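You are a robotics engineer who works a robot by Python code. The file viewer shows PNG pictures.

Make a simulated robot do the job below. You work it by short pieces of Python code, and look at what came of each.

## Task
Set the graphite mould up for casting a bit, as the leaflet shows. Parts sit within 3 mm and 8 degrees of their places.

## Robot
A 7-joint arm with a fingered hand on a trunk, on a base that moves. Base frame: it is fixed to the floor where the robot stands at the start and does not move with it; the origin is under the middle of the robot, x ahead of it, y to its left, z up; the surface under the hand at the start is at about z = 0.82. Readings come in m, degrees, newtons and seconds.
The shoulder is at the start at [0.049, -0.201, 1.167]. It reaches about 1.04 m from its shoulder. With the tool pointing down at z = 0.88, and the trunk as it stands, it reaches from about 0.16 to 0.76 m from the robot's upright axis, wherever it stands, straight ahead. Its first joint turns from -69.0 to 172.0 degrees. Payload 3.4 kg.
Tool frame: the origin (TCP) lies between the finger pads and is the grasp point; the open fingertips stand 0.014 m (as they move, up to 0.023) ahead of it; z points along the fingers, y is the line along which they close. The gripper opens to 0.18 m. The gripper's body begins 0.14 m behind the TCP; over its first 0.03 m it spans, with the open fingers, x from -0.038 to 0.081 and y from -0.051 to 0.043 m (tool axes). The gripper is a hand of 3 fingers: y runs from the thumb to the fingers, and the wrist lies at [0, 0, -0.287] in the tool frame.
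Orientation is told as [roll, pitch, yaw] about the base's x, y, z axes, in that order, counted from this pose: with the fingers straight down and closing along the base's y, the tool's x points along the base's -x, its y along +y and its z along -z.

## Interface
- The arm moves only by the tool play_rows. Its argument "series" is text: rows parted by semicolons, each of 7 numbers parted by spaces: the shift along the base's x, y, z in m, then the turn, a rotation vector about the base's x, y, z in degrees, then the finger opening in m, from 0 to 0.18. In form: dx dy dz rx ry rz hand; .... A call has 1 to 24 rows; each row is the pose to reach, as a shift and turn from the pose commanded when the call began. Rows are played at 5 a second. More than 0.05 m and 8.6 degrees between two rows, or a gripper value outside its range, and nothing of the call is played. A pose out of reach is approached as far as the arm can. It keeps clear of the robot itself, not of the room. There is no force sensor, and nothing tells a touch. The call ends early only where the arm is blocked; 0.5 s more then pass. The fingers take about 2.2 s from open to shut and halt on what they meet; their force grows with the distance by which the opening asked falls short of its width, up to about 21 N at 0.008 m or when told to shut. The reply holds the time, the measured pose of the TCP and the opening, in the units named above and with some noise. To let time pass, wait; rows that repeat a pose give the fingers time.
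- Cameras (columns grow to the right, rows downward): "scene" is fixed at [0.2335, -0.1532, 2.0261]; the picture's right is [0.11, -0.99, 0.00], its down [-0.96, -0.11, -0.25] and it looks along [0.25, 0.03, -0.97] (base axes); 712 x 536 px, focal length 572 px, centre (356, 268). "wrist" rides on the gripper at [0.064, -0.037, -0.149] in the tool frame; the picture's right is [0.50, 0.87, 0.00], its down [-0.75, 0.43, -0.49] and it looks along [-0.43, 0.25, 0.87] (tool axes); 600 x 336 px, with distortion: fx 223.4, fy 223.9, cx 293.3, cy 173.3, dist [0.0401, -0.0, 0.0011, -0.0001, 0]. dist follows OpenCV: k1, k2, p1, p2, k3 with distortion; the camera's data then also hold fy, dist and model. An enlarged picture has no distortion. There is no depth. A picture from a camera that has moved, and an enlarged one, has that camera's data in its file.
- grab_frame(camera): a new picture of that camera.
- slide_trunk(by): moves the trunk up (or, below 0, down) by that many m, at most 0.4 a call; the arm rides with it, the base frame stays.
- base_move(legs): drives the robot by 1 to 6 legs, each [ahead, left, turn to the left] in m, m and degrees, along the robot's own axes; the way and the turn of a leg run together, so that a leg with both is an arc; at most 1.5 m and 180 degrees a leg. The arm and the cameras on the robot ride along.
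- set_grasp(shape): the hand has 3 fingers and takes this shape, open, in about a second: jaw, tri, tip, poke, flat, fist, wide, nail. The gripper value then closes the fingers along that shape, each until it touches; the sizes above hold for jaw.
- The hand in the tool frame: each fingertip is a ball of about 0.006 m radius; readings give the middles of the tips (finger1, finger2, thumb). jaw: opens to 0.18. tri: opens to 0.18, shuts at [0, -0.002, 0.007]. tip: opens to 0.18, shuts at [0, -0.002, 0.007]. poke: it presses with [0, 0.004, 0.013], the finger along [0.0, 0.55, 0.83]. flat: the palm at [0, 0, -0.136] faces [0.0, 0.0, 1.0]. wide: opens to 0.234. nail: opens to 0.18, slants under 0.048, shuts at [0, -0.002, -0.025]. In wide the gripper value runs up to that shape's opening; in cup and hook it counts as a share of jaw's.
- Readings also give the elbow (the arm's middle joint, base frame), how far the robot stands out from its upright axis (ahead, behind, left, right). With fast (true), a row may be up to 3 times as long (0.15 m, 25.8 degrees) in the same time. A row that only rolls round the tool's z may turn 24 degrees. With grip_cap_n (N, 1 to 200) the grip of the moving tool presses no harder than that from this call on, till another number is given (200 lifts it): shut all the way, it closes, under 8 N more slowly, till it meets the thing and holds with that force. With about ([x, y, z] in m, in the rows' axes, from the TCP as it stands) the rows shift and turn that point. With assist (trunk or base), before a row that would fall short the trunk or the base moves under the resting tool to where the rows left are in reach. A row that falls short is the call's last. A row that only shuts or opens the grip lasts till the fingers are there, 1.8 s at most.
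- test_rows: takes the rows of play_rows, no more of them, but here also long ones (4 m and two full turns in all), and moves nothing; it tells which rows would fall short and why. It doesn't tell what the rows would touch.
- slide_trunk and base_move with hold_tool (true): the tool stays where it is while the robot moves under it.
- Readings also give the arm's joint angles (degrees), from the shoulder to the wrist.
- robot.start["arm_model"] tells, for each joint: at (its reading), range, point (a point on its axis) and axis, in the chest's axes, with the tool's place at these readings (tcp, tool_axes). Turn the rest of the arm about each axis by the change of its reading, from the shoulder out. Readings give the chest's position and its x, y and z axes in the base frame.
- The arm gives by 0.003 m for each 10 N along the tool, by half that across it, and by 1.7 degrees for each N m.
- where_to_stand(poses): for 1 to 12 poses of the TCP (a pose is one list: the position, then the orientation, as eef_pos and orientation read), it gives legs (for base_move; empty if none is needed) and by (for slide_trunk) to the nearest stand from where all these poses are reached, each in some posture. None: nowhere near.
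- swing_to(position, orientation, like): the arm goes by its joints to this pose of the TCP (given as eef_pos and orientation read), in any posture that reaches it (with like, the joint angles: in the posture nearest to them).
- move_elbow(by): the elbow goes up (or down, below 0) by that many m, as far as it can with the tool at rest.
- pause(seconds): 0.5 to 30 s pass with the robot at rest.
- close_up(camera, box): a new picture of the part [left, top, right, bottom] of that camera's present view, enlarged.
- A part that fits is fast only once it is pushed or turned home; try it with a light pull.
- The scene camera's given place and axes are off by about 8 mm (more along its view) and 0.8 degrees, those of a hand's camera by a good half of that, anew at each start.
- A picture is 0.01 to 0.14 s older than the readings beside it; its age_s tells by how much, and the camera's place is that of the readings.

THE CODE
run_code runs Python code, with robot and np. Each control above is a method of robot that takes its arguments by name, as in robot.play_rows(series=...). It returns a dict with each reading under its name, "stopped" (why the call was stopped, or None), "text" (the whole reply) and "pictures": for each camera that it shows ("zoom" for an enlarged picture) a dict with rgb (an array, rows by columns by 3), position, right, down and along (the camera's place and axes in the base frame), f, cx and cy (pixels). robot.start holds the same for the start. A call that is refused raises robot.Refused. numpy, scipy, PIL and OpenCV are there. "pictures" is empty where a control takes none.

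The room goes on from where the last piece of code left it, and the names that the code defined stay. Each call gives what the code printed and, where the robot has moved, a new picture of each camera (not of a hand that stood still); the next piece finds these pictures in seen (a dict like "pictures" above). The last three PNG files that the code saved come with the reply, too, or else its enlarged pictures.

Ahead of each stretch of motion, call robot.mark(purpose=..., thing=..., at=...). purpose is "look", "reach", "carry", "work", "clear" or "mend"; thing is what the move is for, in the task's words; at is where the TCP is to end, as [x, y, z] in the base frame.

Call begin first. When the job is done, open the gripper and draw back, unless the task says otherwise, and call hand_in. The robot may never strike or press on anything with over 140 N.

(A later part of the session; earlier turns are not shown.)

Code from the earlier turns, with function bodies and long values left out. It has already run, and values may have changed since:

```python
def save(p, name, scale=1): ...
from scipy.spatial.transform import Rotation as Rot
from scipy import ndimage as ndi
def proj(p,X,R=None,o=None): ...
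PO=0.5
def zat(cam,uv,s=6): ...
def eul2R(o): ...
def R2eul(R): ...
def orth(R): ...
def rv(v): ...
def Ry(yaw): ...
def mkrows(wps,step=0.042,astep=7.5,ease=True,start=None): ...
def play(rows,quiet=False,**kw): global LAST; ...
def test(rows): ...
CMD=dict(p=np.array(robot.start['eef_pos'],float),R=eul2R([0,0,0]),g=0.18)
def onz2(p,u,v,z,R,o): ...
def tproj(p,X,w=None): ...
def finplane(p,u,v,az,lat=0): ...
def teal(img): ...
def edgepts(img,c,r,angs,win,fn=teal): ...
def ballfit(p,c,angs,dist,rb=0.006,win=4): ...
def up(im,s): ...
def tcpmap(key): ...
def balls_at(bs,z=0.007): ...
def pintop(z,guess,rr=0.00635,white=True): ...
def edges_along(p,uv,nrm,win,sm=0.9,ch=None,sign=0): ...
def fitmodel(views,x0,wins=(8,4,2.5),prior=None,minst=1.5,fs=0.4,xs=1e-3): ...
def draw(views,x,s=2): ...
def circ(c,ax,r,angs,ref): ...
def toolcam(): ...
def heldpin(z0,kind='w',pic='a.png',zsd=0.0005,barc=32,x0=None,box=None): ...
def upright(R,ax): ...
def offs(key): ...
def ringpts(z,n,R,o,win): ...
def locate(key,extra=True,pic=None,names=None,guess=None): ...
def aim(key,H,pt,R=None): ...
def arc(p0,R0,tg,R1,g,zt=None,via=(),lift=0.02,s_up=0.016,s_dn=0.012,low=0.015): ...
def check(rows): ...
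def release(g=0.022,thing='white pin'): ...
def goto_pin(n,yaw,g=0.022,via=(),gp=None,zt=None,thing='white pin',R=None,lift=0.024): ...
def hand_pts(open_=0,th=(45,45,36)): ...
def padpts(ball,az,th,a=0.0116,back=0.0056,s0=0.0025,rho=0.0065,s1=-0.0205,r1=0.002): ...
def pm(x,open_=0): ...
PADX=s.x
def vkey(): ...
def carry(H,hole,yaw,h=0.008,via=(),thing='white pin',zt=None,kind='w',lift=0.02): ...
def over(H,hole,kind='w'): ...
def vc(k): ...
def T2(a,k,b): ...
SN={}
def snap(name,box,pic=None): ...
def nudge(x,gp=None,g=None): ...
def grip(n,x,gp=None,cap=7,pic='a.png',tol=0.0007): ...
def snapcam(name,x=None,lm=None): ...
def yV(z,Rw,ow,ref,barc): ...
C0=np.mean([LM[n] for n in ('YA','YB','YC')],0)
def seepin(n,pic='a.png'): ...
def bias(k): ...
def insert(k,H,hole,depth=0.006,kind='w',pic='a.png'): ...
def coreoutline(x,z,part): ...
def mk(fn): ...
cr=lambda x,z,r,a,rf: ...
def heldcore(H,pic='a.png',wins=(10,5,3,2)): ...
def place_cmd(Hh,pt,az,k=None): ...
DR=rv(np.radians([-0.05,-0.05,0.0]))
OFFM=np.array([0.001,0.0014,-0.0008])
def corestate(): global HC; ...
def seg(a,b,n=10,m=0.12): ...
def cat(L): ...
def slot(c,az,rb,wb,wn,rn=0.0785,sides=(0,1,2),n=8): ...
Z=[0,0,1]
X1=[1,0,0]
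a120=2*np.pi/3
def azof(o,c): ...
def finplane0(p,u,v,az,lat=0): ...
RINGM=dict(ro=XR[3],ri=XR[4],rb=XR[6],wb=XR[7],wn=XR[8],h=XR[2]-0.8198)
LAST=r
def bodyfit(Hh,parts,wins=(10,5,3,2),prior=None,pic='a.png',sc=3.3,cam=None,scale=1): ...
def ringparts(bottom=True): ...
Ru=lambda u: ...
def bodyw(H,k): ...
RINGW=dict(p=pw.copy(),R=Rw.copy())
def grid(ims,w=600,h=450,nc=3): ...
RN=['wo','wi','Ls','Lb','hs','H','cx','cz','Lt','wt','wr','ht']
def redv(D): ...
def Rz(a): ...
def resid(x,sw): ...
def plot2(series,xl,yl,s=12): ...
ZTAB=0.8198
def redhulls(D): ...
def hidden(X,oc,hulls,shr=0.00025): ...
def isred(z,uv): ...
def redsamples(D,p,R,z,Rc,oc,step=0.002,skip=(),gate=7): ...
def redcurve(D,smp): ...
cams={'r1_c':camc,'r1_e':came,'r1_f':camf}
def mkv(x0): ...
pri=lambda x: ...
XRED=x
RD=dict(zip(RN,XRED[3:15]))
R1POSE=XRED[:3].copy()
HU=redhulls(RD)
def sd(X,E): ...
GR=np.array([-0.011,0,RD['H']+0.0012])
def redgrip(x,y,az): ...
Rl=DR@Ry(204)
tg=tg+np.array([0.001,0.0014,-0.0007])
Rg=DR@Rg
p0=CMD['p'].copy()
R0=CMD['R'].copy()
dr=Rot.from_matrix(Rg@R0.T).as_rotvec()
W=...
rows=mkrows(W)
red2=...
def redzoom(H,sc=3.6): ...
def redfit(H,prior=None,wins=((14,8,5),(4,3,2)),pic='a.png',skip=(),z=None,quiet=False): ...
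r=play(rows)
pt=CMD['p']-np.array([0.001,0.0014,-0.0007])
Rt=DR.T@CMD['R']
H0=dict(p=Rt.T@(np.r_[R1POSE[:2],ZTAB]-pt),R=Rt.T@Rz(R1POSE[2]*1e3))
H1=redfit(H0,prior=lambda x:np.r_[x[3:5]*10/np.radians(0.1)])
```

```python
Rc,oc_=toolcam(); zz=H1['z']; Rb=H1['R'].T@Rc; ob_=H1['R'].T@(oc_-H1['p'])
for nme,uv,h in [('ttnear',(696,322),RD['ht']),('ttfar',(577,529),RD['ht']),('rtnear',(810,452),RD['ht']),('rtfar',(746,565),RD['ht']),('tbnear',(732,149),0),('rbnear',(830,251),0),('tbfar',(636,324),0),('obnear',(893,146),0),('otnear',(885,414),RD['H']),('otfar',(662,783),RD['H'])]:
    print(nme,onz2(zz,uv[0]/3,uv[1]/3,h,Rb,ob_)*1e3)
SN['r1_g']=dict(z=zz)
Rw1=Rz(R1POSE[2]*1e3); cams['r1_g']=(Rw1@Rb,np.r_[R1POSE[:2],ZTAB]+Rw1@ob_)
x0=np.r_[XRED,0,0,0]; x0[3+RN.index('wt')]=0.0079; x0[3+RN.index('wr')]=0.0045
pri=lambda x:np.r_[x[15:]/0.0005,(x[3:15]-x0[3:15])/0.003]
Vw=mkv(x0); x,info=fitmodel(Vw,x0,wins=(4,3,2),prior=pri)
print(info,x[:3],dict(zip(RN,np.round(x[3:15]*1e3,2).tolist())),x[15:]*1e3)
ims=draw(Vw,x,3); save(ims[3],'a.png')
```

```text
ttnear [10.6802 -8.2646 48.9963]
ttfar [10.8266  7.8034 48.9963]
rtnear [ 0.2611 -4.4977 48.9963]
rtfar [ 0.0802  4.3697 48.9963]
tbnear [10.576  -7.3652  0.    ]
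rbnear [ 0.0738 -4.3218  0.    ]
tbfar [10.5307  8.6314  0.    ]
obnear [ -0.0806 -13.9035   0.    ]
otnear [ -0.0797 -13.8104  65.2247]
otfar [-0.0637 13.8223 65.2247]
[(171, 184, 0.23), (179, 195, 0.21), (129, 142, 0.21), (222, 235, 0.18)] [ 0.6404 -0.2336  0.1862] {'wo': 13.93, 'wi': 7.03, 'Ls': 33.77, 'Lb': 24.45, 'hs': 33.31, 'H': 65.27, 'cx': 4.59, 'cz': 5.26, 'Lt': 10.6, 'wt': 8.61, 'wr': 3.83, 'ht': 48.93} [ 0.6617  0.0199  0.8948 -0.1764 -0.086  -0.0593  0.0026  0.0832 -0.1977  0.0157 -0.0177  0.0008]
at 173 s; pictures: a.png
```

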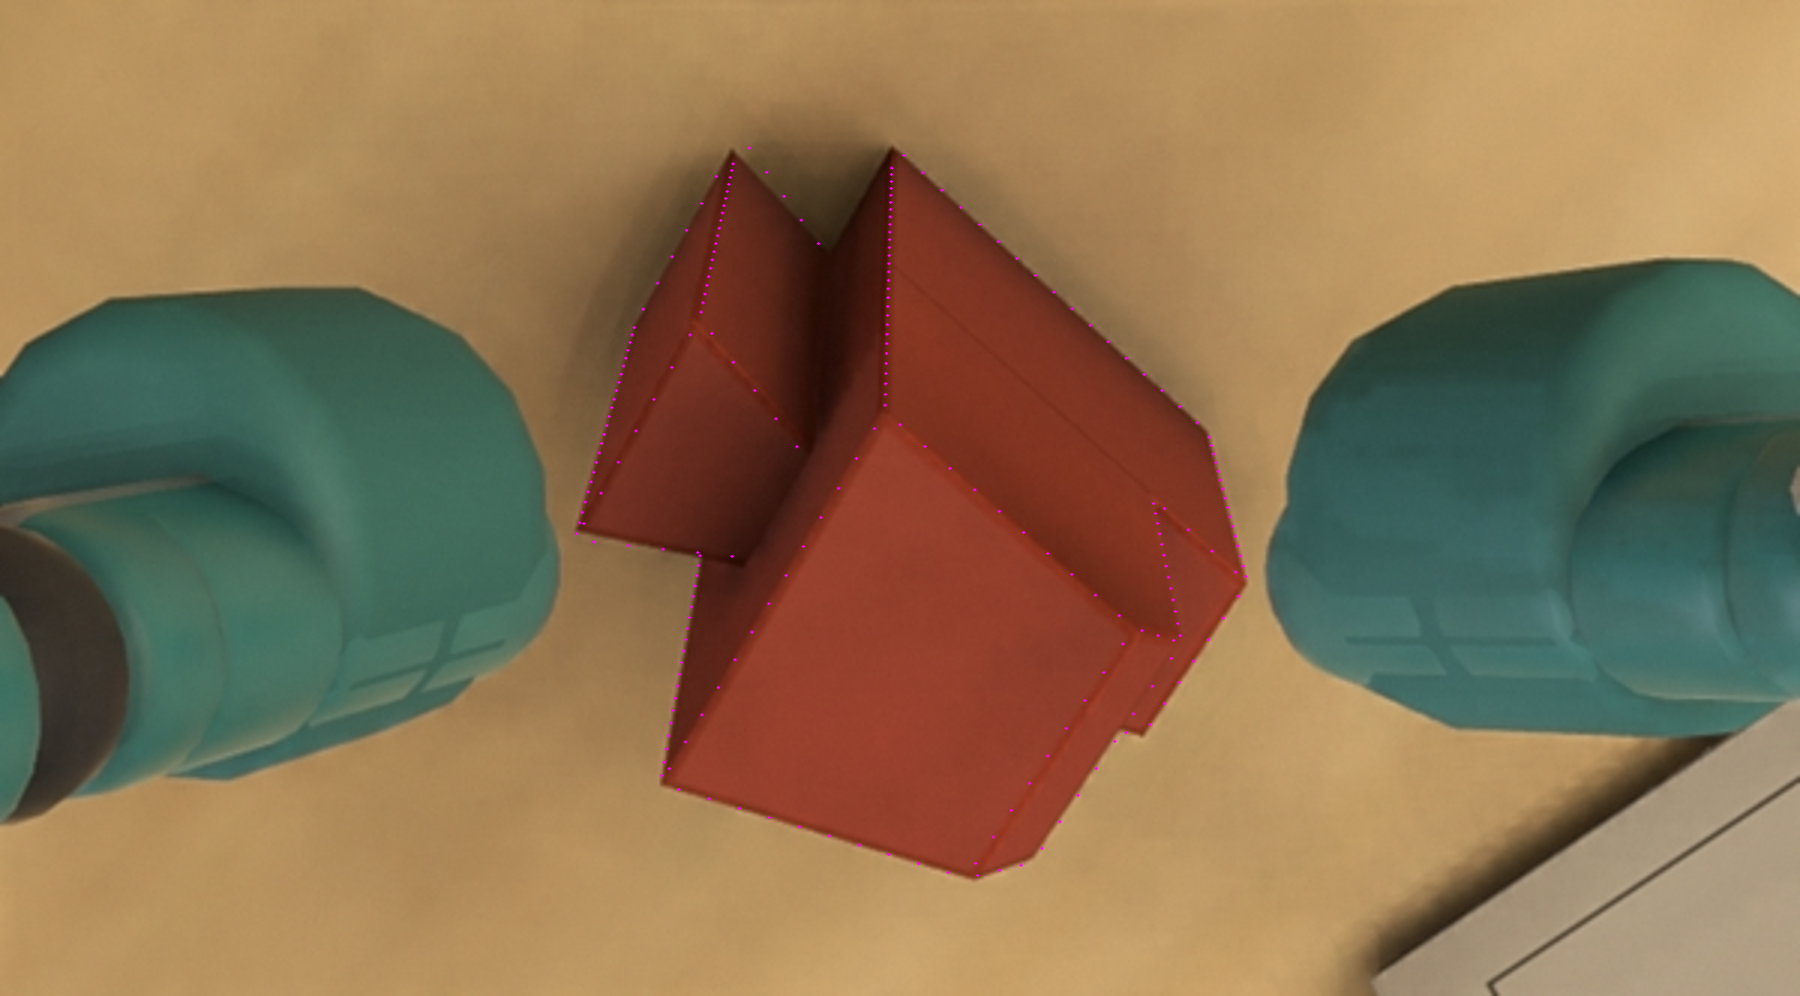

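```python
def redv(D):
    w=lambda x: D['wo']+(D['wo']-D['wi'])*x/D['Ls']
    V={}
    for s,n in ((1,'L'),(-1,'R')):
        V['ob'+n]=[0,s*D['wo'],0]; V['ot'+n]=[0,s*D['wo'],D['H']]
        V['ib'+n]=[-D['Ls'],s*D['wi'],0]; V['is'+n]=[-D['Ls'],s*D['wi'],D['hs']]
        V['js'+n]=[-D['Lb'],s*w(-D['Lb']),D['hs']]; V['cb'+n]=[-D['Lb'],s*w(-D['Lb']),D['H']-D['cz']]
        x=-D['Lb']+D['cx']; V['ct'+n]=[x,s*w(x),D['H']]
        V['tb'+n]=[D['Lt'],s*D['wt'],D['zb']]; V['tt'+n]=[D['Lt'],s*D['wt'],D['ht']]
        V['rb'+n]=[0,s*D['wr'],D['zb']]; V['rt'+n]=[0,s*D['wr'],D['ht']]
    return {a:np.array(b,float) for a,b in V.items()}
RN=RN[:12]+['zb']
x0=np.r_[x[:15],0.0024,x[15:]]; x0[3+RN.index('wt')]=0.008; x0[3+RN.index('wr')]=0.0044; x0[3+RN.index('ht')]=0.0484; x0[3+RN.index('Lt')]=0.0107; x0[3+RN.index('cx')]=0.0042; x0[3+RN.index('cz')]=0.006
def mkv(x0):
    Vw=[]
    for i,(n,cam) in enumerate(cams.items()):
        def pose(x,i=i): return np.array([x[0],x[1],ZTAB])+x[16+3*i:19+3*i],Rz(x[2]*1e3)
        smp=redsamples(dict(zip(RN,x0[3:16])),*pose(x0),SN[n]['z'],*cam,skip=('ctct','cbcb') if 0 else ())
        # keep only silhouette samples
        D0=dict(zip(RN,x0[3:16])); p_,R_=pose(x0); X,T=redcurve(D0,smp); zc=SN[n]['z']; uv=proj(zc,X@R_.T+p_,*cam); t2=proj(zc,(X+T*1e-4)@R_.T+p_,*cam)-uv; t2/=np.linalg.norm(t2,axis=1)[:,None]; nn=np.c_[t2[:,1],-t2[:,0]]
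        sil=isred(zc,uv+nn*4)[0]^isred(zc,uv-nn*4)[0]; smp=[s_ for s_,o_ in zip(smp,sil) if o_]
        def fn(x,smp=smp,pose=pose):
            p,R=pose(x); X,T=redcurve(dict(zip(RN,x[3:16])),smp); return X@R.T+p,T@R.T
        Vw.append((SN[n]['z'],*cam,fn))
    return Vw
pri=lambda x:np.r_[x[16:]/0.0005,(x[3:16]-x0[3:16])/0.003]
Vw=mkv(x0); x,info=fitmodel(Vw,x0,wins=(4,3,2),prior=pri)
print(info,x[:3],dict(zip(RN,np.round(x[3:16]*1e3,2).tolist())),x[16:]*1e3)
ims=draw(Vw,x,2); save(np.vstack(ims[1:]),'a.png')
```

```text
[(114, 114, 0.16), (128, 129, 0.02), (76, 80, 0.05), (123, 127, 0.18)] [ 0.6403 -0.2336  0.1862] {'wo': 13.89, 'wi': 6.99, 'Ls': 33.77, 'Lb': 24.54, 'hs': 33.6, 'H': 65.52, 'cx': 4.18, 'cz': 6.09, 'Lt': 10.79, 'wt': 8.06, 'wr': 4.66, 'ht': 48.83, 'zb': 2.64} [ 0.7246 -0.0045  0.7168 -0.1297 -0.1106 -0.2254 -0.0807  0.249  -0.0392  0.0847 -0.0466 -0.1536]
at 173 s; pictures: a.png
```

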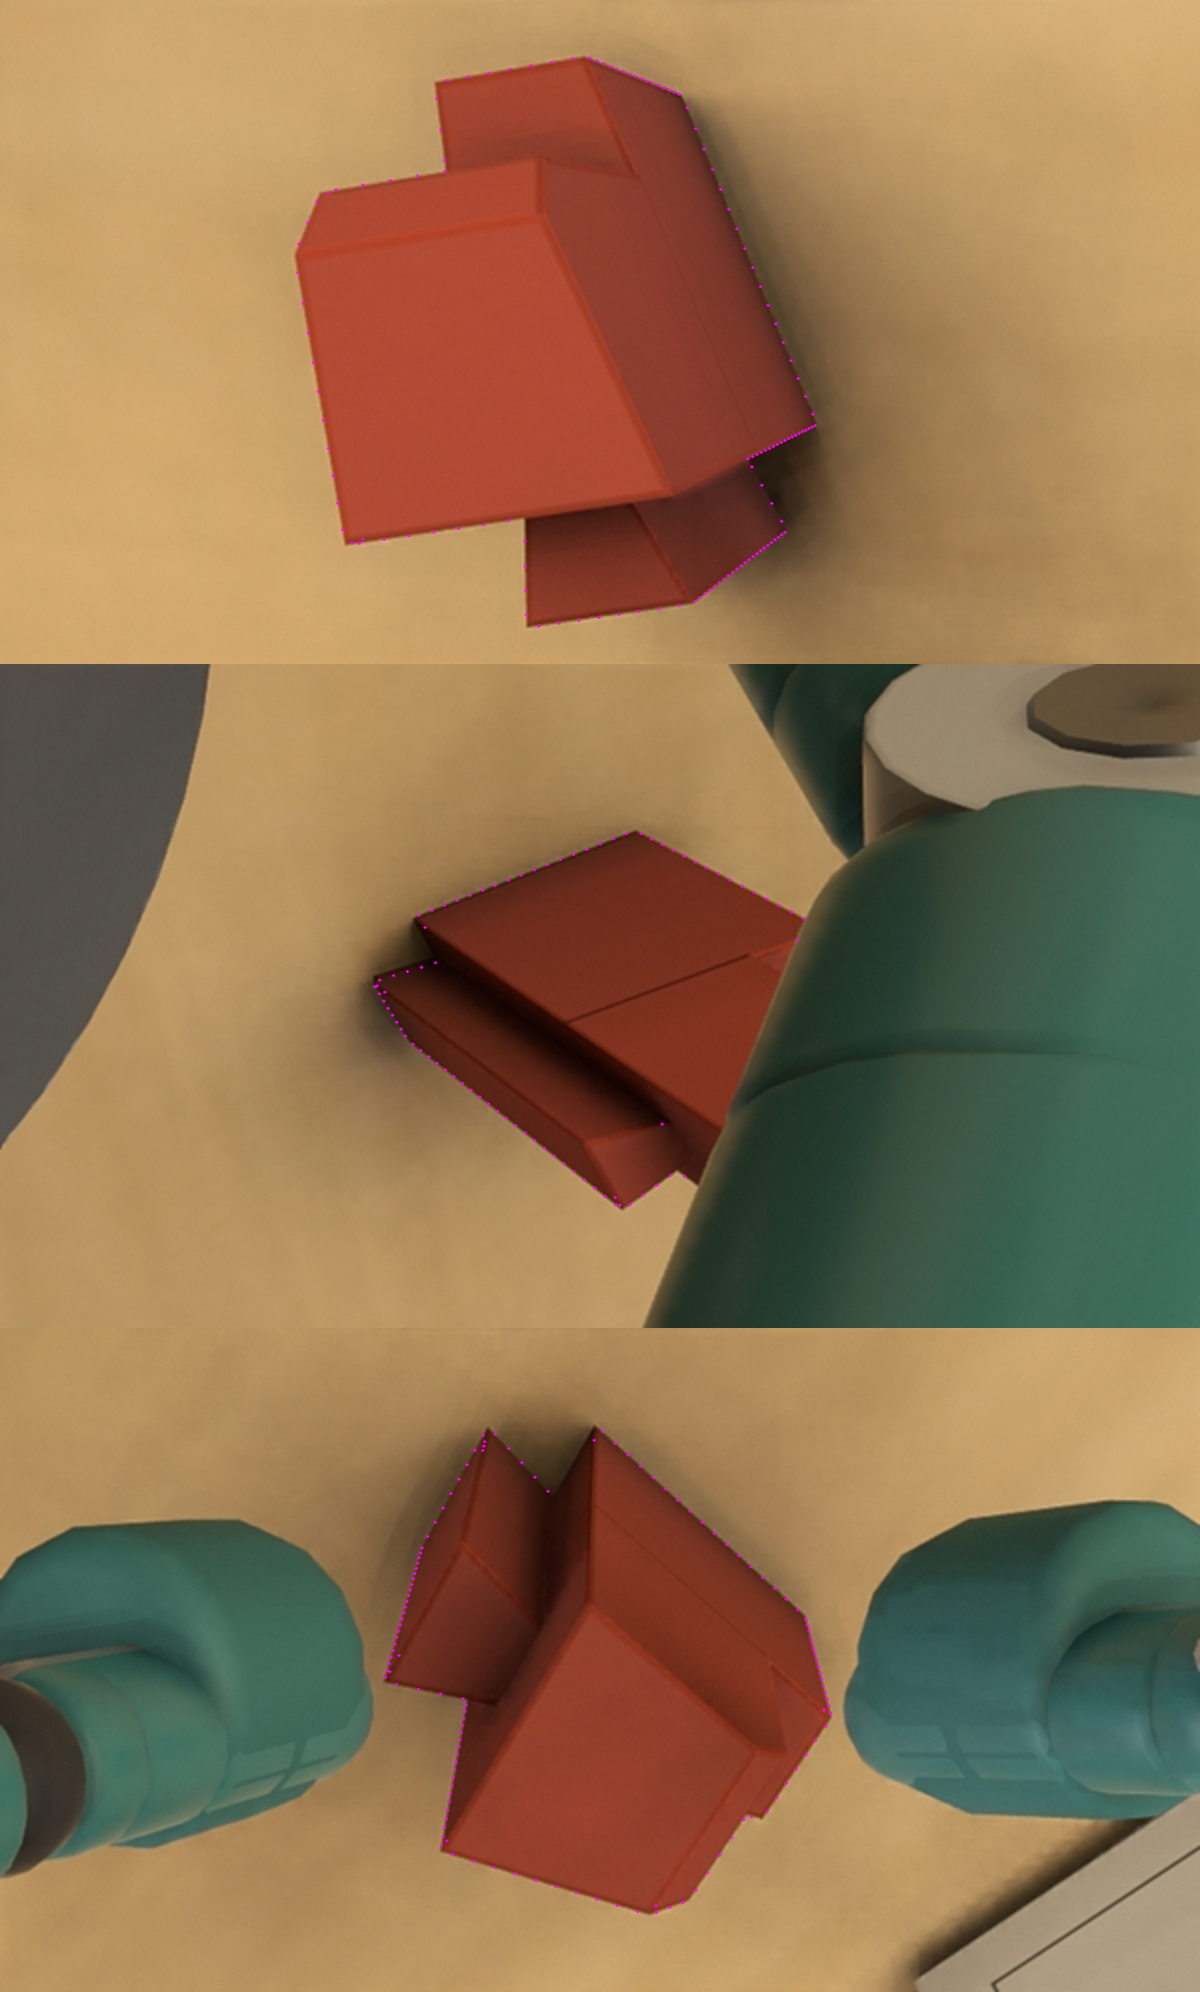

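```python
RD=dict(zip(RN,x[3:16])); GR=np.array([-0.011,0,RD['H']+0.0010])
red3='''
def silh(D,smp,p,R,z,Rc,o):
    X,T=redcurve(D,smp); uv=proj(z,X@R.T+p,Rc,o); t2=proj(z,(X+T*1e-4)@R.T+p,Rc,o)-uv; t2/=np.linalg.norm(t2,axis=1)[:,None]; nn=np.c_[t2[:,1],-t2[:,0]]
    Hs=redhulls(D); ob=R.T@(o-p); d=X-ob; d/=np.linalg.norm(d,axis=1)[:,None]; n3=np.cross(d,T); n3/=np.linalg.norm(n3,axis=1)[:,None]
    a=hidden(X+n3*0.0006+d*0.1,ob,Hs,0); b=hidden(X-n3*0.0006+d*0.1,ob,Hs,0)
    return [s for s,ok in zip(smp,a^b) if ok]
def redfit(H,prior=None,wins=((14,8,5),(4,3,2)),pic='a.png',skip=(),z=None,quiet=False,sil=True):
    Rc,o=toolcam(); z=redzoom(H) if z is None else z
    pose=lambda x:(H['p']+x[:3],rv(x[3:6]*10)@H['R']); x=np.zeros(6)
    for w in wins:
        smp=redsamples(RD,*pose(x),z,Rc,o,step=0.0012,skip=skip,gate=max(5,w[0]*0.8))
        if sil: smp=silh(RD,smp,*pose(x),z,Rc,o)
        PT=redcurve(RD,smp)
        def fn(x,PT=PT):
            p,R=pose(x); return PT[0]@R.T+p,PT[1]@R.T
        V=[(z,Rc,o,fn)]; x,info=fitmodel(V,x,wins=w,prior=prior)
    p,R=pose(x)
    if pic: save(draw(V,x,2)[0],pic)
    if not quiet: print('in tool',p*1e3,'grip pt',(p+R@GR)*1e3,'tilt',np.degrees(R[:2,2]),'az',round(np.degrees(np.arctan2(R[0,0],-R[1,0])),2),'moved',x[:3]*1e3,np.degrees(x[3:6]*10),info)
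    return dict(p=p,R=R,z=z)
'''
exec(red3)
H1=redfit(H1,prior=lambda x:np.r_[x[3:5]*10/np.radians(0.15)],wins=((4,3,2),))
gp=H1['p']+H1['R']@GR; tg=CMD['p']+CMD['R']@gp; R0=CMD['R'].copy()
robot.mark(purpose='reach',thing='red block',at=tg.tolist())
play([(tg+[0,0,h],R0,g_) for h,g_ in ((0.017,0.043),(0.008,0.039),(0.002,0.036),(0,0.033))])
Hg=dict(p=H1['p']-gp,R=H1['R']); Hg=redfit(Hg,prior=lambda x:np.r_[x[3:5]*10/np.radians(0.15)],wins=((8,5),(3,2)))
```

```text
in tool [ -0.0795 -10.2186  92.2652] grip pt [-0.2003  1.0177 25.7828] tilt [-0.1165  0.2036] az -0.08 moved [-0.0447  0.0102  0.2486] [ 0.0095  0.0234 -0.1526] [(198, 200, 0.02)]
t 173.7 pos [0.6512, -0.2309, 0.8858] err [-2.2  0.2  0.1] ori [0.2, -0.3, -83.8] w 0.033 stopped None
in tool [ -0.4728 -10.6457  66.0546] grip pt [-0.6695  0.5664 -0.4317] tilt [-0.1463  0.1828] az 0.14 moved [-0.5935  0.5906 -0.4278] [-0.0203  0.029   0.2164] [(116, 121, 0.03)]
at 174 s; pictures: scene, wrist, a.png
```

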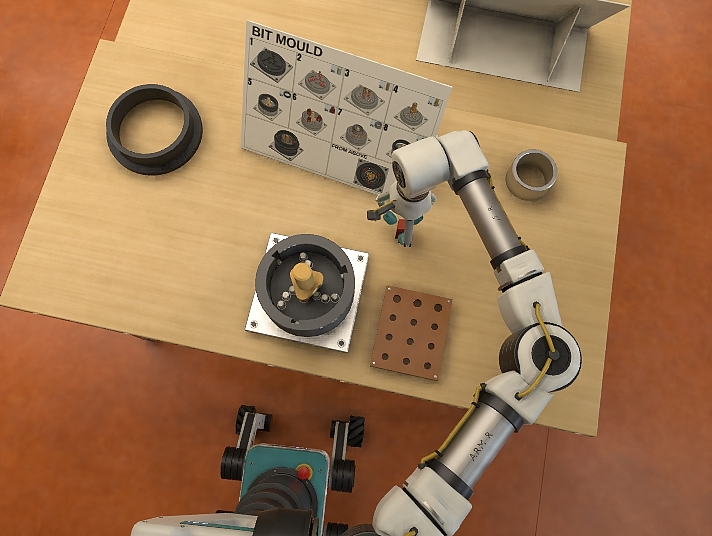

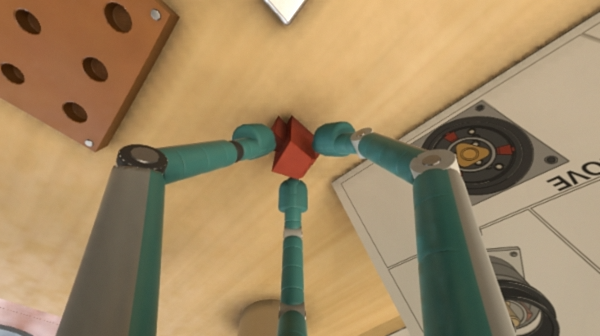

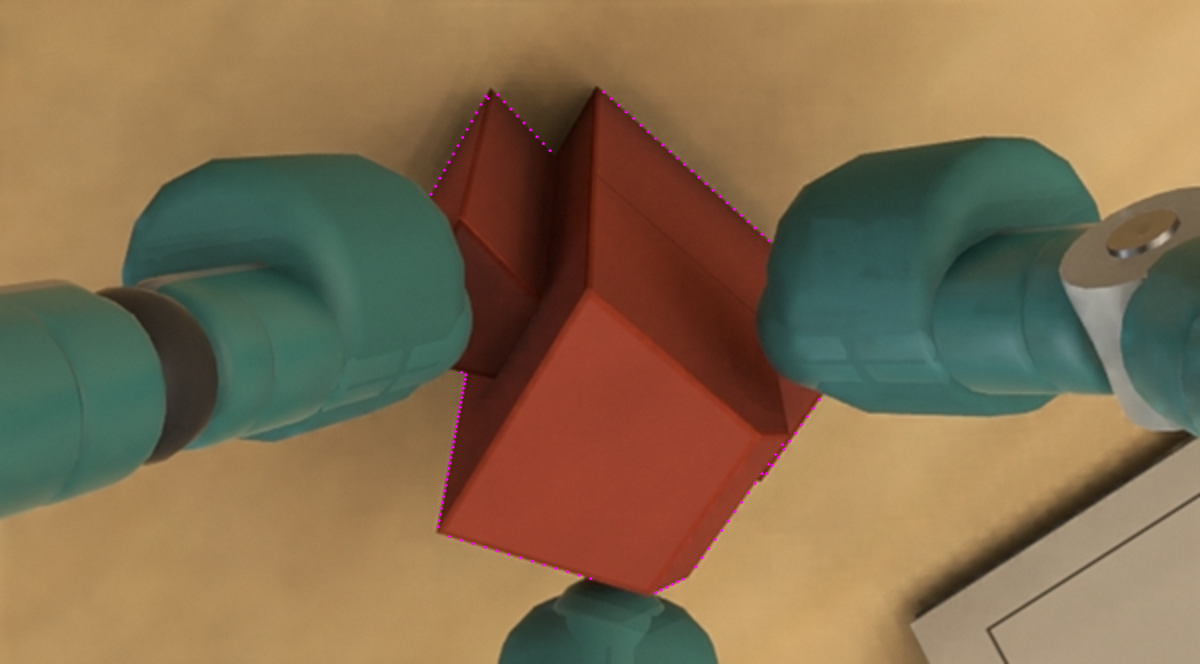

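```python
gp=Hg['p']+Hg['R']@GR; tg=CMD['p']+CMD['R']@(gp*[1,1,0.7])
r=play([(tg,R0,0.029),(tg,R0,0.0)],grip_cap_n=7.9); print(r['fingertips'])
Hh=dict(p=Hg['p']-gp*[1,1,0.7],R=Hg['R']); Hh=redfit(Hh,wins=((10,6),(3,2)),prior=lambda x:(x[2])/0.0005)
```

```text
t 175.4 pos [0.6528, -0.232, 0.8867] err [-1.3 -0.2  0.7] ori [0.2, -0.2, -83.8] w 0.0217 stopped None
[[0.0147, 0.0062, 0.0063], [-0.0149, 0.0085, 0.0071], [0.0001, -0.015, 0.0062]]
in tool [ -0.0743 -11.1107  66.0867] grip pt [-0.4863  0.5495 -0.3215] tilt [-0.2239  0.57  ] az 0.79 moved [-0.2711  0.1015 -0.2701] [0.3893 0.0733 0.6519] [(81, 81, 0.05)]
at 175 s; pictures: scene, wrist, a.png
```

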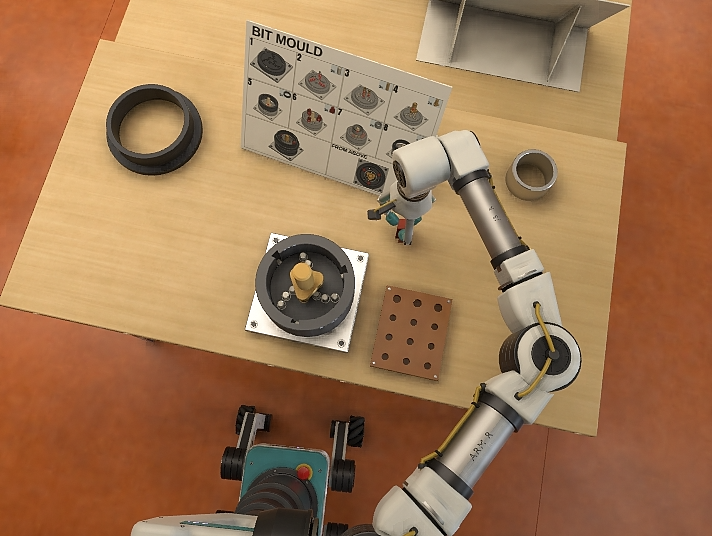

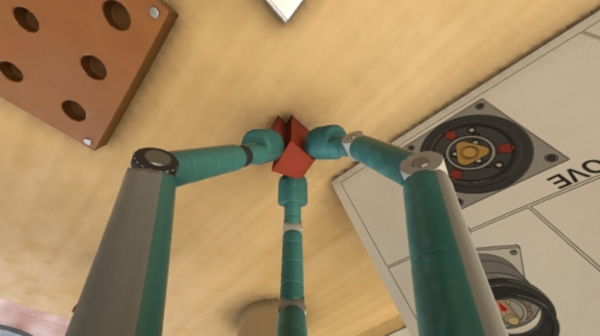

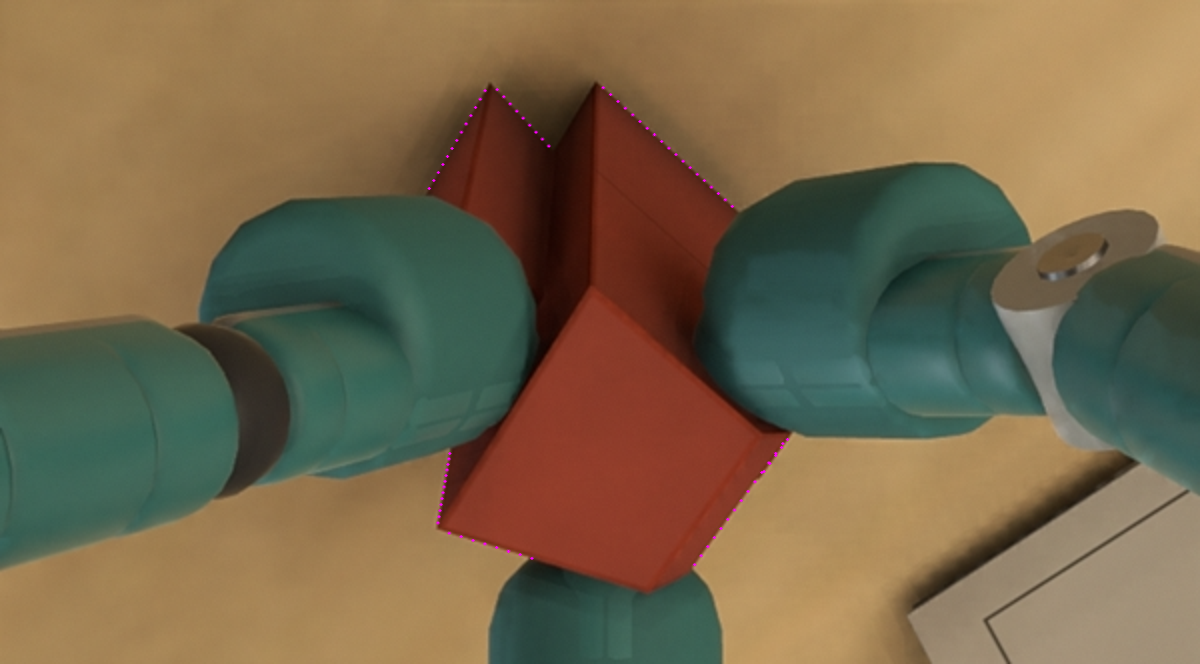

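```python
print(RINGM,RINGW)
RH=RINGM['h']; XO=0.0752
def slotpose(i,h=0.0):
    Rr=RINGW['R']@rv([0,0,i*a120]); az=np.degrees(np.arctan2(Rr[1,0],Rr[0,0])); c=RINGW['p']+Rr@[XO,0,RH]
    return np.r_[c[:2],C0[2]+h],az
ZRT=RINGW['p'][2]+RH; print('ring top',ZRT,[slotpose(i) for i in range(3)])
pt,az=slotpose(1,ZRT-C0[2]+0.003)
tg,Rn=place_cmd(Hh,pt,az); tg=tg-OFFM+np.array([0.0015,0.0008,-0.0007])
p0=CMD['p'].copy(); R0=CMD['R'].copy(); dr=Rot.from_matrix(Rn@R0.T).as_rotvec(); print(tg,R2eul(Rn))
W=[(p0+[0,0,0.012],R0,0,0.01),(p0+[-0.008,0.005,0.06],R0,0,0.03)]+[(np.array(q_),rv(dr*f_)@R0,0,0.035) for q_,f_ in (((0.605,-0.198,1.003),0.25),((0.525,-0.152,1.025),0.55),((0.462,-0.098,1.026),0.85))]+[(tg+[0.003,-0.014,0.03],Rn,0,0.025),(tg+[0,0,0.012],Rn,0,0.016),(tg,Rn,0,0.008)]
rows=mkrows(W); print(len(rows)); check(rows)
robot.mark(purpose='carry',thing='red block',at=(tg-[0,0,0.052]).tolist())
r=play(rows,grip_cap_n=12); print(r['joint angles'])
Hh=redfit(Hh,wins=((10,6),(3,2)),prior=lambda x:(x[2])/0.0005)
```

```text
{'ro': np.float64(0.09945111442409836), 'ri': np.float64(0.07771431182727827), 'rb': np.float64(0.08669020377629771), 'wb': np.float64(0.008905709146804469), 'wn': np.float64(0.006252961768023915), 'h': np.float64(0.05592041857650254)} {'p': array([ 0.498 , -0.0442,  0.8654]), 'R': array([[ 0.5959, -0.8031,  0.0002],
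       [ 0.8031,  0.5959, -0.0012],
       [ 0.0009,  0.0009,  1.    ]])}
ring top 0.9213617033987427 [(array([0.5429, 0.0161, 0.8716]), np.float64(53.42635686531159)), (array([ 0.4233, -0.0357,  0.8716]), np.float64(173.42639241107207)), (array([ 0.5279, -0.1133,  0.8716]), np.float64(-66.57361041810064))]
[ 0.4353 -0.0356  0.9899] [  0.6248  -0.2686 -95.7822]
17
t 179.3 pos [0.4337, -0.0364, 0.9914] err [-1.6 -0.8  1.5] ori [0.5, 0.0, -95.6] w 0.0217 stopped None
[100.5, 32.6, -83.1, 108.9, -82.6, 98.0, -97.4]
in tool [ -0.1978 -11.6077  65.6025] grip pt [-0.4631  1.9442 -0.4463] tilt [-0.1869  2.2051] az 0.25 moved [-0.1235 -0.497  -0.4841] [ 1.6337 -0.0239 -0.5408] [(74, 74, 0.03)]
at 179 s; pictures: scene, wrist, a.png
```

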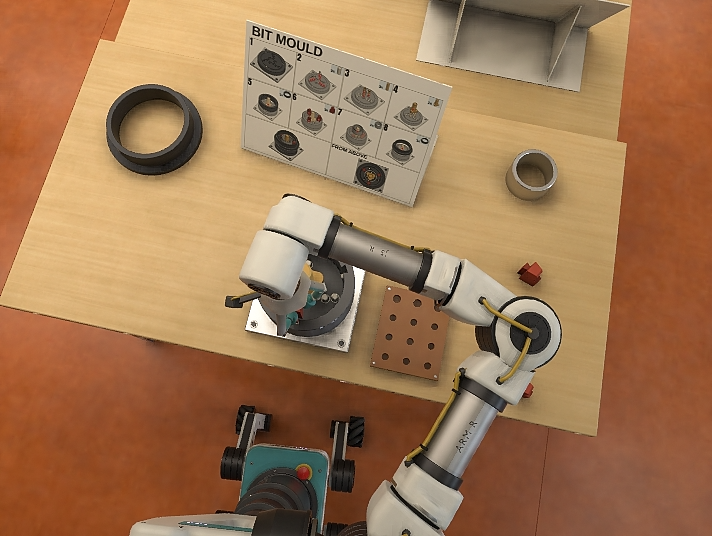

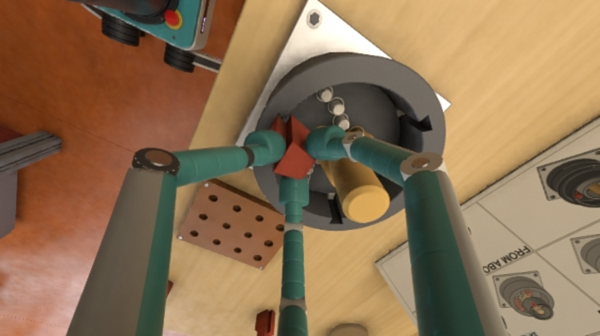

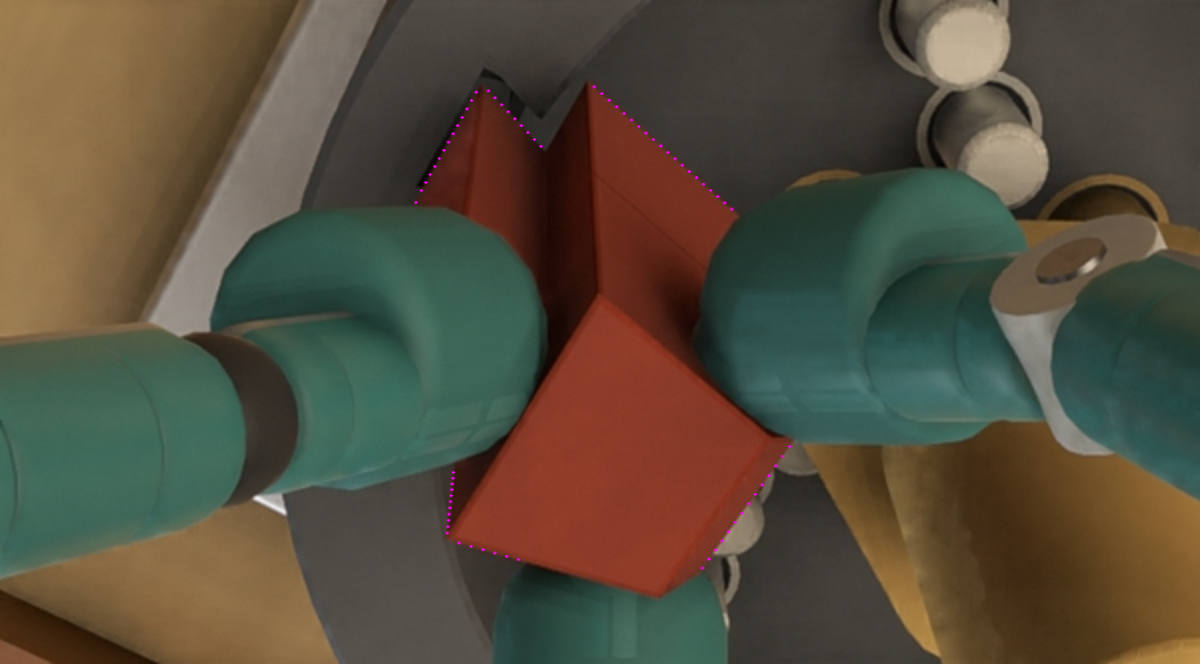

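```python
ring2='''
def colcls(z,uv):
    im=z['rgb'].astype(np.float32); c=np.stack([ndi.map_coordinates(im[...,k],[uv[:,1]-PO,uv[:,0]-PO],order=1,mode='nearest') for k in range(3)],1)
    s=c.sum(1)+1e-3; grey=(abs(c[:,0]-c[:,1])<0.035*s+2)&(c[:,0]-c[:,2]<0.085*s+4)&(c[:,1]<c[:,0]*1.1+2)&(s<420)
    teal=c[:,1]>c[:,0]*1.15+2; red=(c[:,0]>1.7*c[:,1])
    return grey,teal,red
def ringtool(Hr,wins=((12,7,4),(3,2)),pic='b.png',tsd=0.15,Hb=None):
    Rc,o=toolcam(); p0=robot.grab_frame(camera='wrist')['pictures']['wrist']; Q=RINGM; h=Q['h']; ob=Hr['R'].T@(o-Hr['p'])
    parts=[('s',slot([0,0,h],i*a120,Q['rb'],Q['wb'],Q['wn'],n=14)) for i in range(3)]
    for a0 in range(0,360,60):
        X,T=circ([0,0,h-0.001],Z,Q['ro'],np.arange(a0,a0+60,2.),X1); ok=((ob-X)[:,:2]*X[:,:2]).sum(1)<-0.012*Q['ro']
        if ok.sum()>5: parts.append(('o',(X[ok],T[ok])))
    pose=lambda x:(Hr['p']+x[:3]+Hr['R']@[0,0,h]-rv(x[3:6]*10)@Hr['R']@[0,0,h],rv(x[3:6]*10)@Hr['R']); Zs=[]
    for kd,PT in parts:
        uv=proj(p0,PT[0]@Hr['R'].T+Hr['p'],Rc,o); uv=np.clip(uv,0,[600,336]); lo,hi=uv.min(0),uv.max(0)
        Zs.append(zat('wrist',(lo+hi)/2,min(6,600/(hi[0]-lo[0]+16),336/(hi[1]-lo[1]+16))))
    x=np.zeros(6)
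    for w in wins:
        V=[]; p,R=pose(x); gt=max(5,w[0]*0.8)
        for (kd,(X,T)),z in zip(parts,Zs):
            uv=proj(z,X@R.T+p,Rc,o); t2=proj(z,(X+T*1e-4)@R.T+p,Rc,o)-uv; t2/=np.linalg.norm(t2,axis=1)[:,None]; nn=np.c_[t2[:,1],-t2[:,0]]
            a=colcls(z,uv+nn*gt); b=colcls(z,uv-nn*gt); ok=~(a[1]|b[1]|a[2]|b[2])&((a[0]&b[0]) if kd=='s' else (a[0]^b[0]))
            if ok.sum()<3: continue
            def fn(x,X=X[ok],T=T[ok]):
                p,R=pose(x); return X@R.T+p,T@R.T
            V.append((z,Rc,o,fn))
        x,info=fitmodel(V,x,wins=w,prior=lambda x:x[3:5]*10/np.radians(tsd)*0.3)
    p,R=pose(x)
    if pic:
        ims=draw(V,x,1); ims+=[ims[0]*0]*(len(ims)%2); save(np.vstack([np.hstack(ims[i:i+2]) for i in range(0,len(ims),2)]),pic)
    print('ring moved',x[:3]*1e3,np.degrees(x[3:]*10),info)
    return dict(p=p,R=R)
def ringguess(off=np.array([0.0015,0.0008,-0.0007])):
    Rt=0.5*(DR.T@CMD['R'])+0.5*(rv(np.radians(ORIB))@eul2R(LAST['orientation'])); Rt=orth(Rt)
    return dict(p=Rt.T@(RINGW['p']-(CMD['p']-off)),R=Rt.T@RINGW['R'])
def rel(Hr,Hb,i):
    Rs_=Hr['R']@rv([0,0,i*a120]); o=Hr['p']+Hr['R']@[0,0,RH]; f=lambda X:Rs_.T@(Hb['p']+Hb['R']@X-o)
    Rb=Rs_.T@Hb['R']; t=f(np.array([RD['Lt']*0.7,0,RD['zb']]))-[XO+RD['Lt']*0.7,0,0]; t2=f(np.array([RD['Lt']*0.7,0,RD['ht']]))-[XO+RD['Lt']*0.7,0,0]
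    print('tongue bottom rel slot (out,left,up)',t*1e3,'tongue top',t2*1e3,'rot',np.degrees(Rot.from_matrix(Rb).as_rotvec()))
    return t,Rb
'''
exec(ring2)
k=vkey(); p_,Rt_=locate(k); print(offs(k)[0]*1e3,np.degrees(Rot.from_matrix(offs(k)[1]).as_rotvec()))
ORIB=np.degrees(Rot.from_matrix(Rt_@eul2R(LAST['orientation']).T).as_rotvec()); print(ORIB); ORIB=np.zeros(3)
Hr0=dict(p=Rt_.T@(RINGW['p']-p_),R=Rt_.T@RINGW['R']); rel(Hr0,Hh,1)
Hr=ringtool(Hr0); rel(Hr,Hh,1);
```

```text
locate v47 {'YC': 26, 'C1': 30, 'YB': 6, 'C2': 41, 'B3': 10, 'C3': 20} med 0.029 d [-1.0046 -3.0133 -0.9399] [-0.004   0.0039 -0.1209] sd [0.1767 0.1717 0.3387]
[ 1.874   0.6652 -1.2968] [-0.3225  0.0854 -0.0849]
[ 0.0431 -0.1827 -0.0975]
tongue bottom rel slot (out,left,up) [ 0.6966 -0.1903  6.8629] tongue top [-0.5209 -0.0652 53.0349] rot [-0.1634 -1.5096  0.622 ]
ring moved [ 0.0117 -0.0892 -0.0227] [ 0.084  -0.0533  0.0509] [(41, 41, 0.2), (15, 15, 0.2), (42, 42, 0.23), (23, 23, 0.39), (12, 13, 0.19), (16, 17, 0.4), (27, 27, 0.18), (13, 13, 0.2)]
tongue bottom rel slot (out,left,up) [ 0.6169 -0.0985  6.7203] tongue top [-0.5337  0.069  52.894 ] rot [-0.2163 -1.4262  0.6744]
at 179 s; pictures: b.png
```

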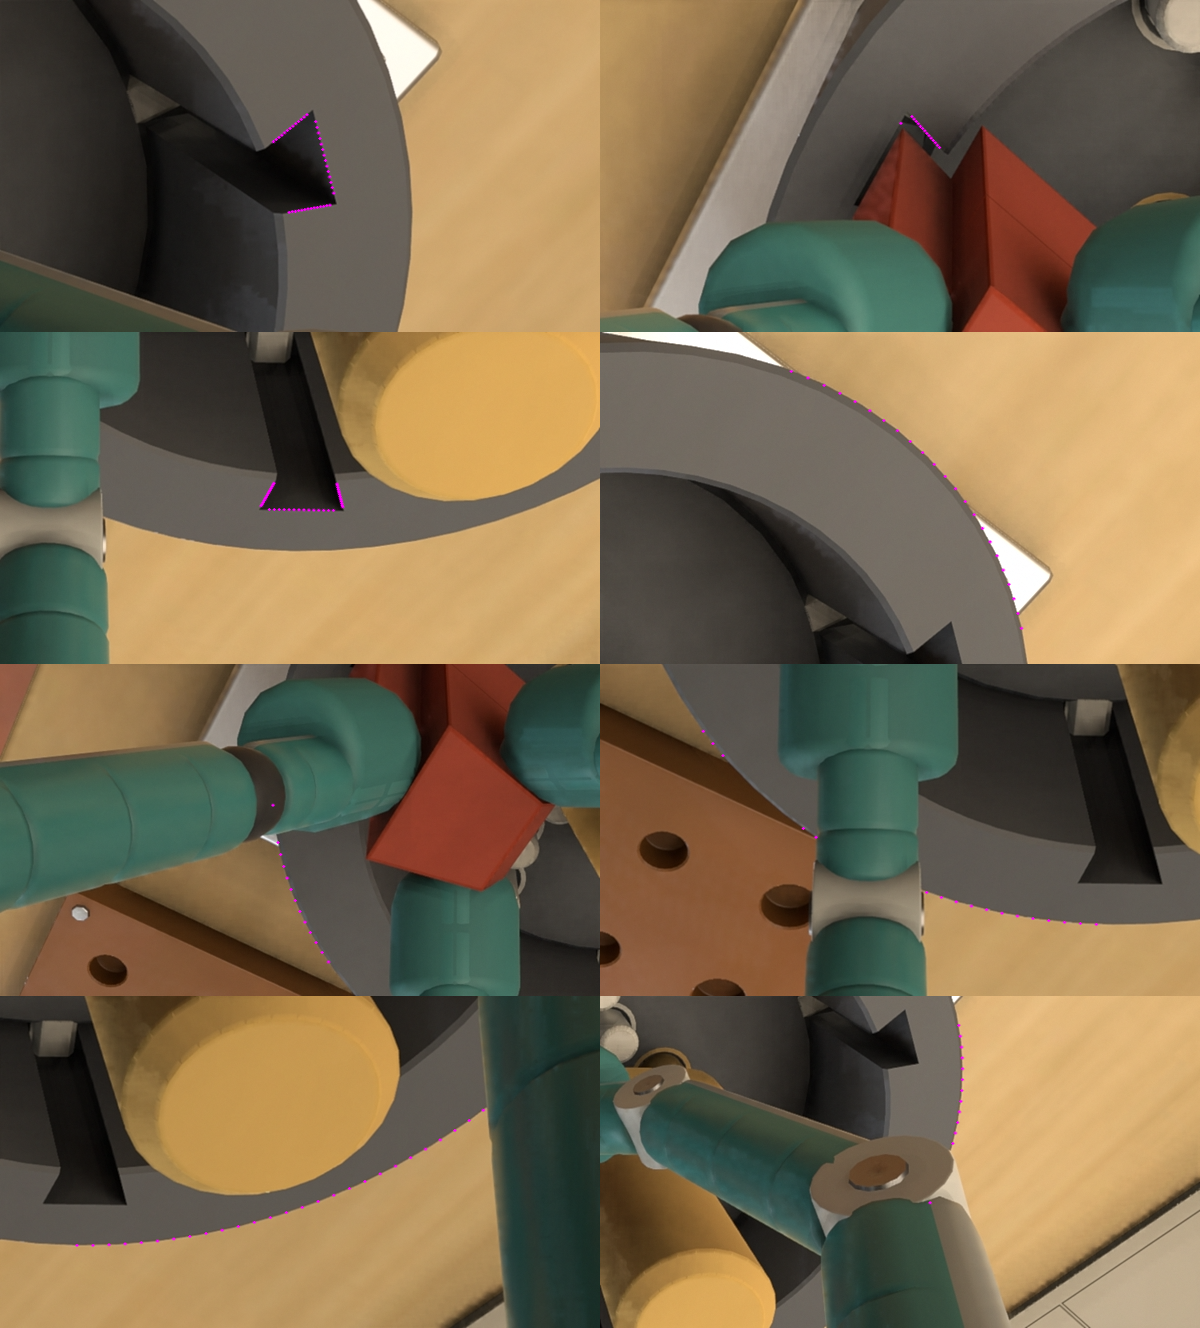

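```python
ring3='''
def redaim(Hr,Hb,i,dx=(0,0)):
    """command that puts the tongue's lower end level with the ring top, in line with slot i"""
    Rt=RINGW['R']@Hr['R'].T; Rs_=Hr['R']@rv([0,0,i*a120]); o=Hr['p']+Hr['R']@[0,0,RH]
    pd=o+Rs_@[XO+dx[0],dx[1],-RD['zb']]; Rm=Rs_@Hb['R'].T; pm_=pd-Rm@Hb['p']
    return CMD['p']+Rt@pm_, CMD['R']@Rm
def coff(Hr):
    Rt=RINGW['R']@Hr['R'].T; return CMD['p']-(RINGW['p']-Rt@Hr['p']), CMD['R']@Rt.T
def predict(Hr,c0):
    """ring in the tool frame after a commanded move from c0"""
    Rt=RINGW['R']@Hr['R'].T; pt=RINGW['p']-Rt@Hr['p']; Rt2=Rt@c0['R'].T@CMD['R']; pt2=pt+CMD['p']-c0['p']
    return dict(p=Rt2.T@(RINGW['p']-pt2),R=Rt2.T@RINGW['R'])
def remeasure(Hr,Hb,i,c0,pic='b.png',zsd=0.0005,**kw):
    Hr=ringtool(predict(Hr,c0),pic=pic); Hb=redfit(Hb,wins=((8,5),(3,2)),prior=lambda x:x[2]/zsd,**kw); rel(Hr,Hb,i); o=coff(Hr); print('off',o[0]*1e3,np.degrees(Rot.from_matrix(o[1]).as_rotvec())); return Hr,Hb
'''
exec(ring3)
print(coff(Hr)); c0=dict(CMD)
tg,Rn=redaim(Hr,Hh,1,(-0.0001,0)); print(tg,R2eul(Rn))
play([(tg+[0,0,h],Rn,0) for h in (0.0055,0.0035,0.0015)])
Hr,Hh=remeasure(Hr,Hh,1,c0,pic=None)
```

```text
(array([ 0.0019,  0.0008, -0.0012]), array([[ 1.    ,  0.0024,  0.003 ],
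       [-0.0024,  1.    ,  0.0064],
       [-0.003 , -0.0064,  1.    ]]))
[ 0.4344 -0.0356  0.9836] [  2.0524  -0.5014 -96.4578]
t 180.3 pos [0.4348, -0.0366, 0.9858] err [ 0.4 -1.   0.7] ori [2.3, -0.4, -96.7] w 0.0209 stopped None
ring moved [ 0.716  -0.5732  0.0703] [ 0.0505  0.2296 -0.3783] [(41, 41, 0.01), (20, 20, 0.23), (42, 42, 0.39), (22, 23, 0.4), (14, 15, 0.19), (18, 18, 0.59), (20, 20, 0.18), (13, 14, 0.39)]
in tool [ -0.1071 -11.0093  65.6262] grip pt [-0.3429  1.9815 -0.5353] tilt [-0.1079  1.7194] az 0.58 moved [0.0907 0.5984 0.0237] [-0.4851 -0.09    0.321 ] [(57, 58, 0.04)]
tongue bottom rel slot (out,left,up) [-1.2457  0.0163  1.4555] tongue top [-0.8122 -0.2214 47.6411] rot [ 0.2915  0.5396 -0.7085]
off [ 1.394   0.8841 -1.2149] [-0.1467  0.2025  0.2497]
at 180 s; pictures: scene, wrist, a.png
```

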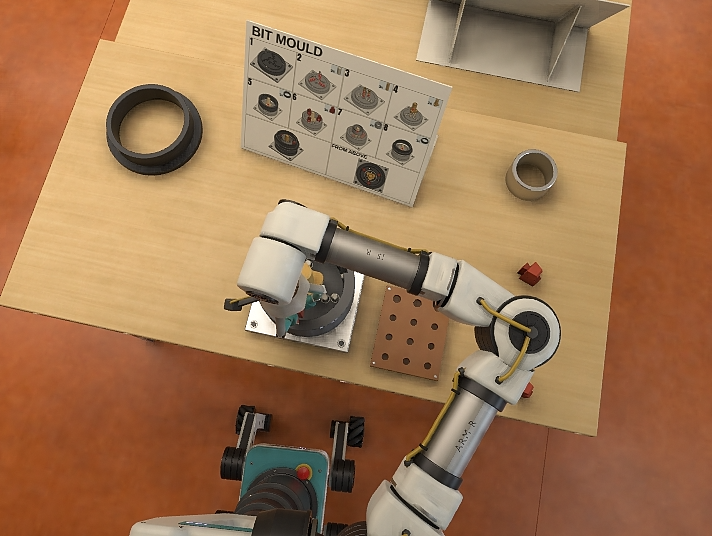

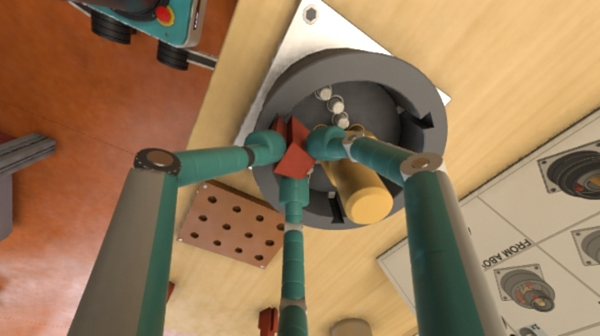

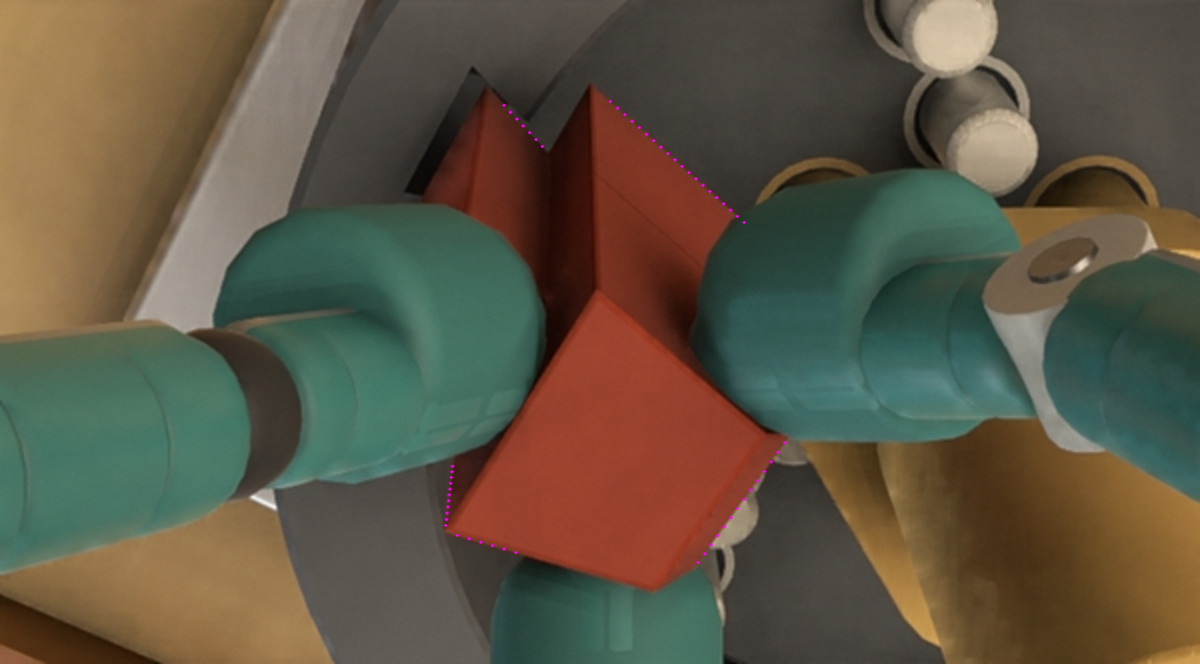

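```python
def isred(z,uv):
    im=z['rgb'].astype(np.float32); c=np.stack([ndi.map_coordinates(im[...,k],[uv[:,1]-PO,uv[:,0]-PO],order=1,mode='nearest') for k in range(3)],1)
    return (c[:,0]>1.75*c[:,1])&(c[:,0]>25), (c[:,1]>c[:,0]*1.15+6)
Hh=redfit(Hh,wins=((4,3,2),),prior=lambda x:x[2]/0.0003,pic='b.png'); rel(Hr,Hh,1)
c0=dict(CMD); tg,Rn=redaim(Hr,Hh,1,(-0.0001,0)); print((tg-CMD['p'])*1e3)
play([(tg+[0,0,h],Rn,0) for h in (0.0012,0.0,-0.002,-0.005,-0.008)])
Hr,Hh=remeasure(Hr,Hh,1,c0,pic=None,skip=('tbtb','tbrb'),zsd=0.001)
```

```text
in tool [ -0.1829 -10.762   65.6554] grip pt [-0.3448  1.9125 -0.5678] tilt [-0.0589  1.4456] az 0.49 moved [-0.0757  0.2473  0.0291] [-0.274  -0.0466 -0.0896] [(76, 76, 0.02)]
tongue bottom rel slot (out,left,up) [-1.4814  0.1024  1.4004] tongue top [-0.8272 -0.1754 47.5832] rot [ 0.3402  0.8134 -0.6193]
[-0.4947 -0.0404 -1.6278]
t 181.8 pos [0.4339, -0.0359, 0.9764] err [-0.  -0.3  1. ] ori [1.0, -0.1, -96.1] w 0.0209 stopped None
ring moved [ 0.3488 -0.2384 -0.1492] [-0.2843 -0.0763 -0.0584] [(42, 42, 0.19), (42, 42, 0.39), (23, 23, 0.23), (14, 16, 0.18), (18, 19, 0.61), (15, 15, 0.21), (15, 15, 0.2)]
in tool [ -0.2476 -10.7096  65.7942] grip pt [-0.4609  2.0253 -0.4171] tilt [-0.0977  1.4979] az 0.52 moved [-0.0648  0.0524  0.1389] [0.0523 0.038  0.0337] [(53, 53, 0.03)]
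tongue bottom rel slot (out,left,up) [-0.3664  0.3261 -7.8642] tongue top [-0.6384  0.418  38.3231] rot [-0.1137 -0.3375 -0.0896]
off [ 0.918   1.2961 -1.3977] [-0.2535 -0.0721  0.3067]
at 182 s; pictures: scene, wrist, b.png, a.png
```

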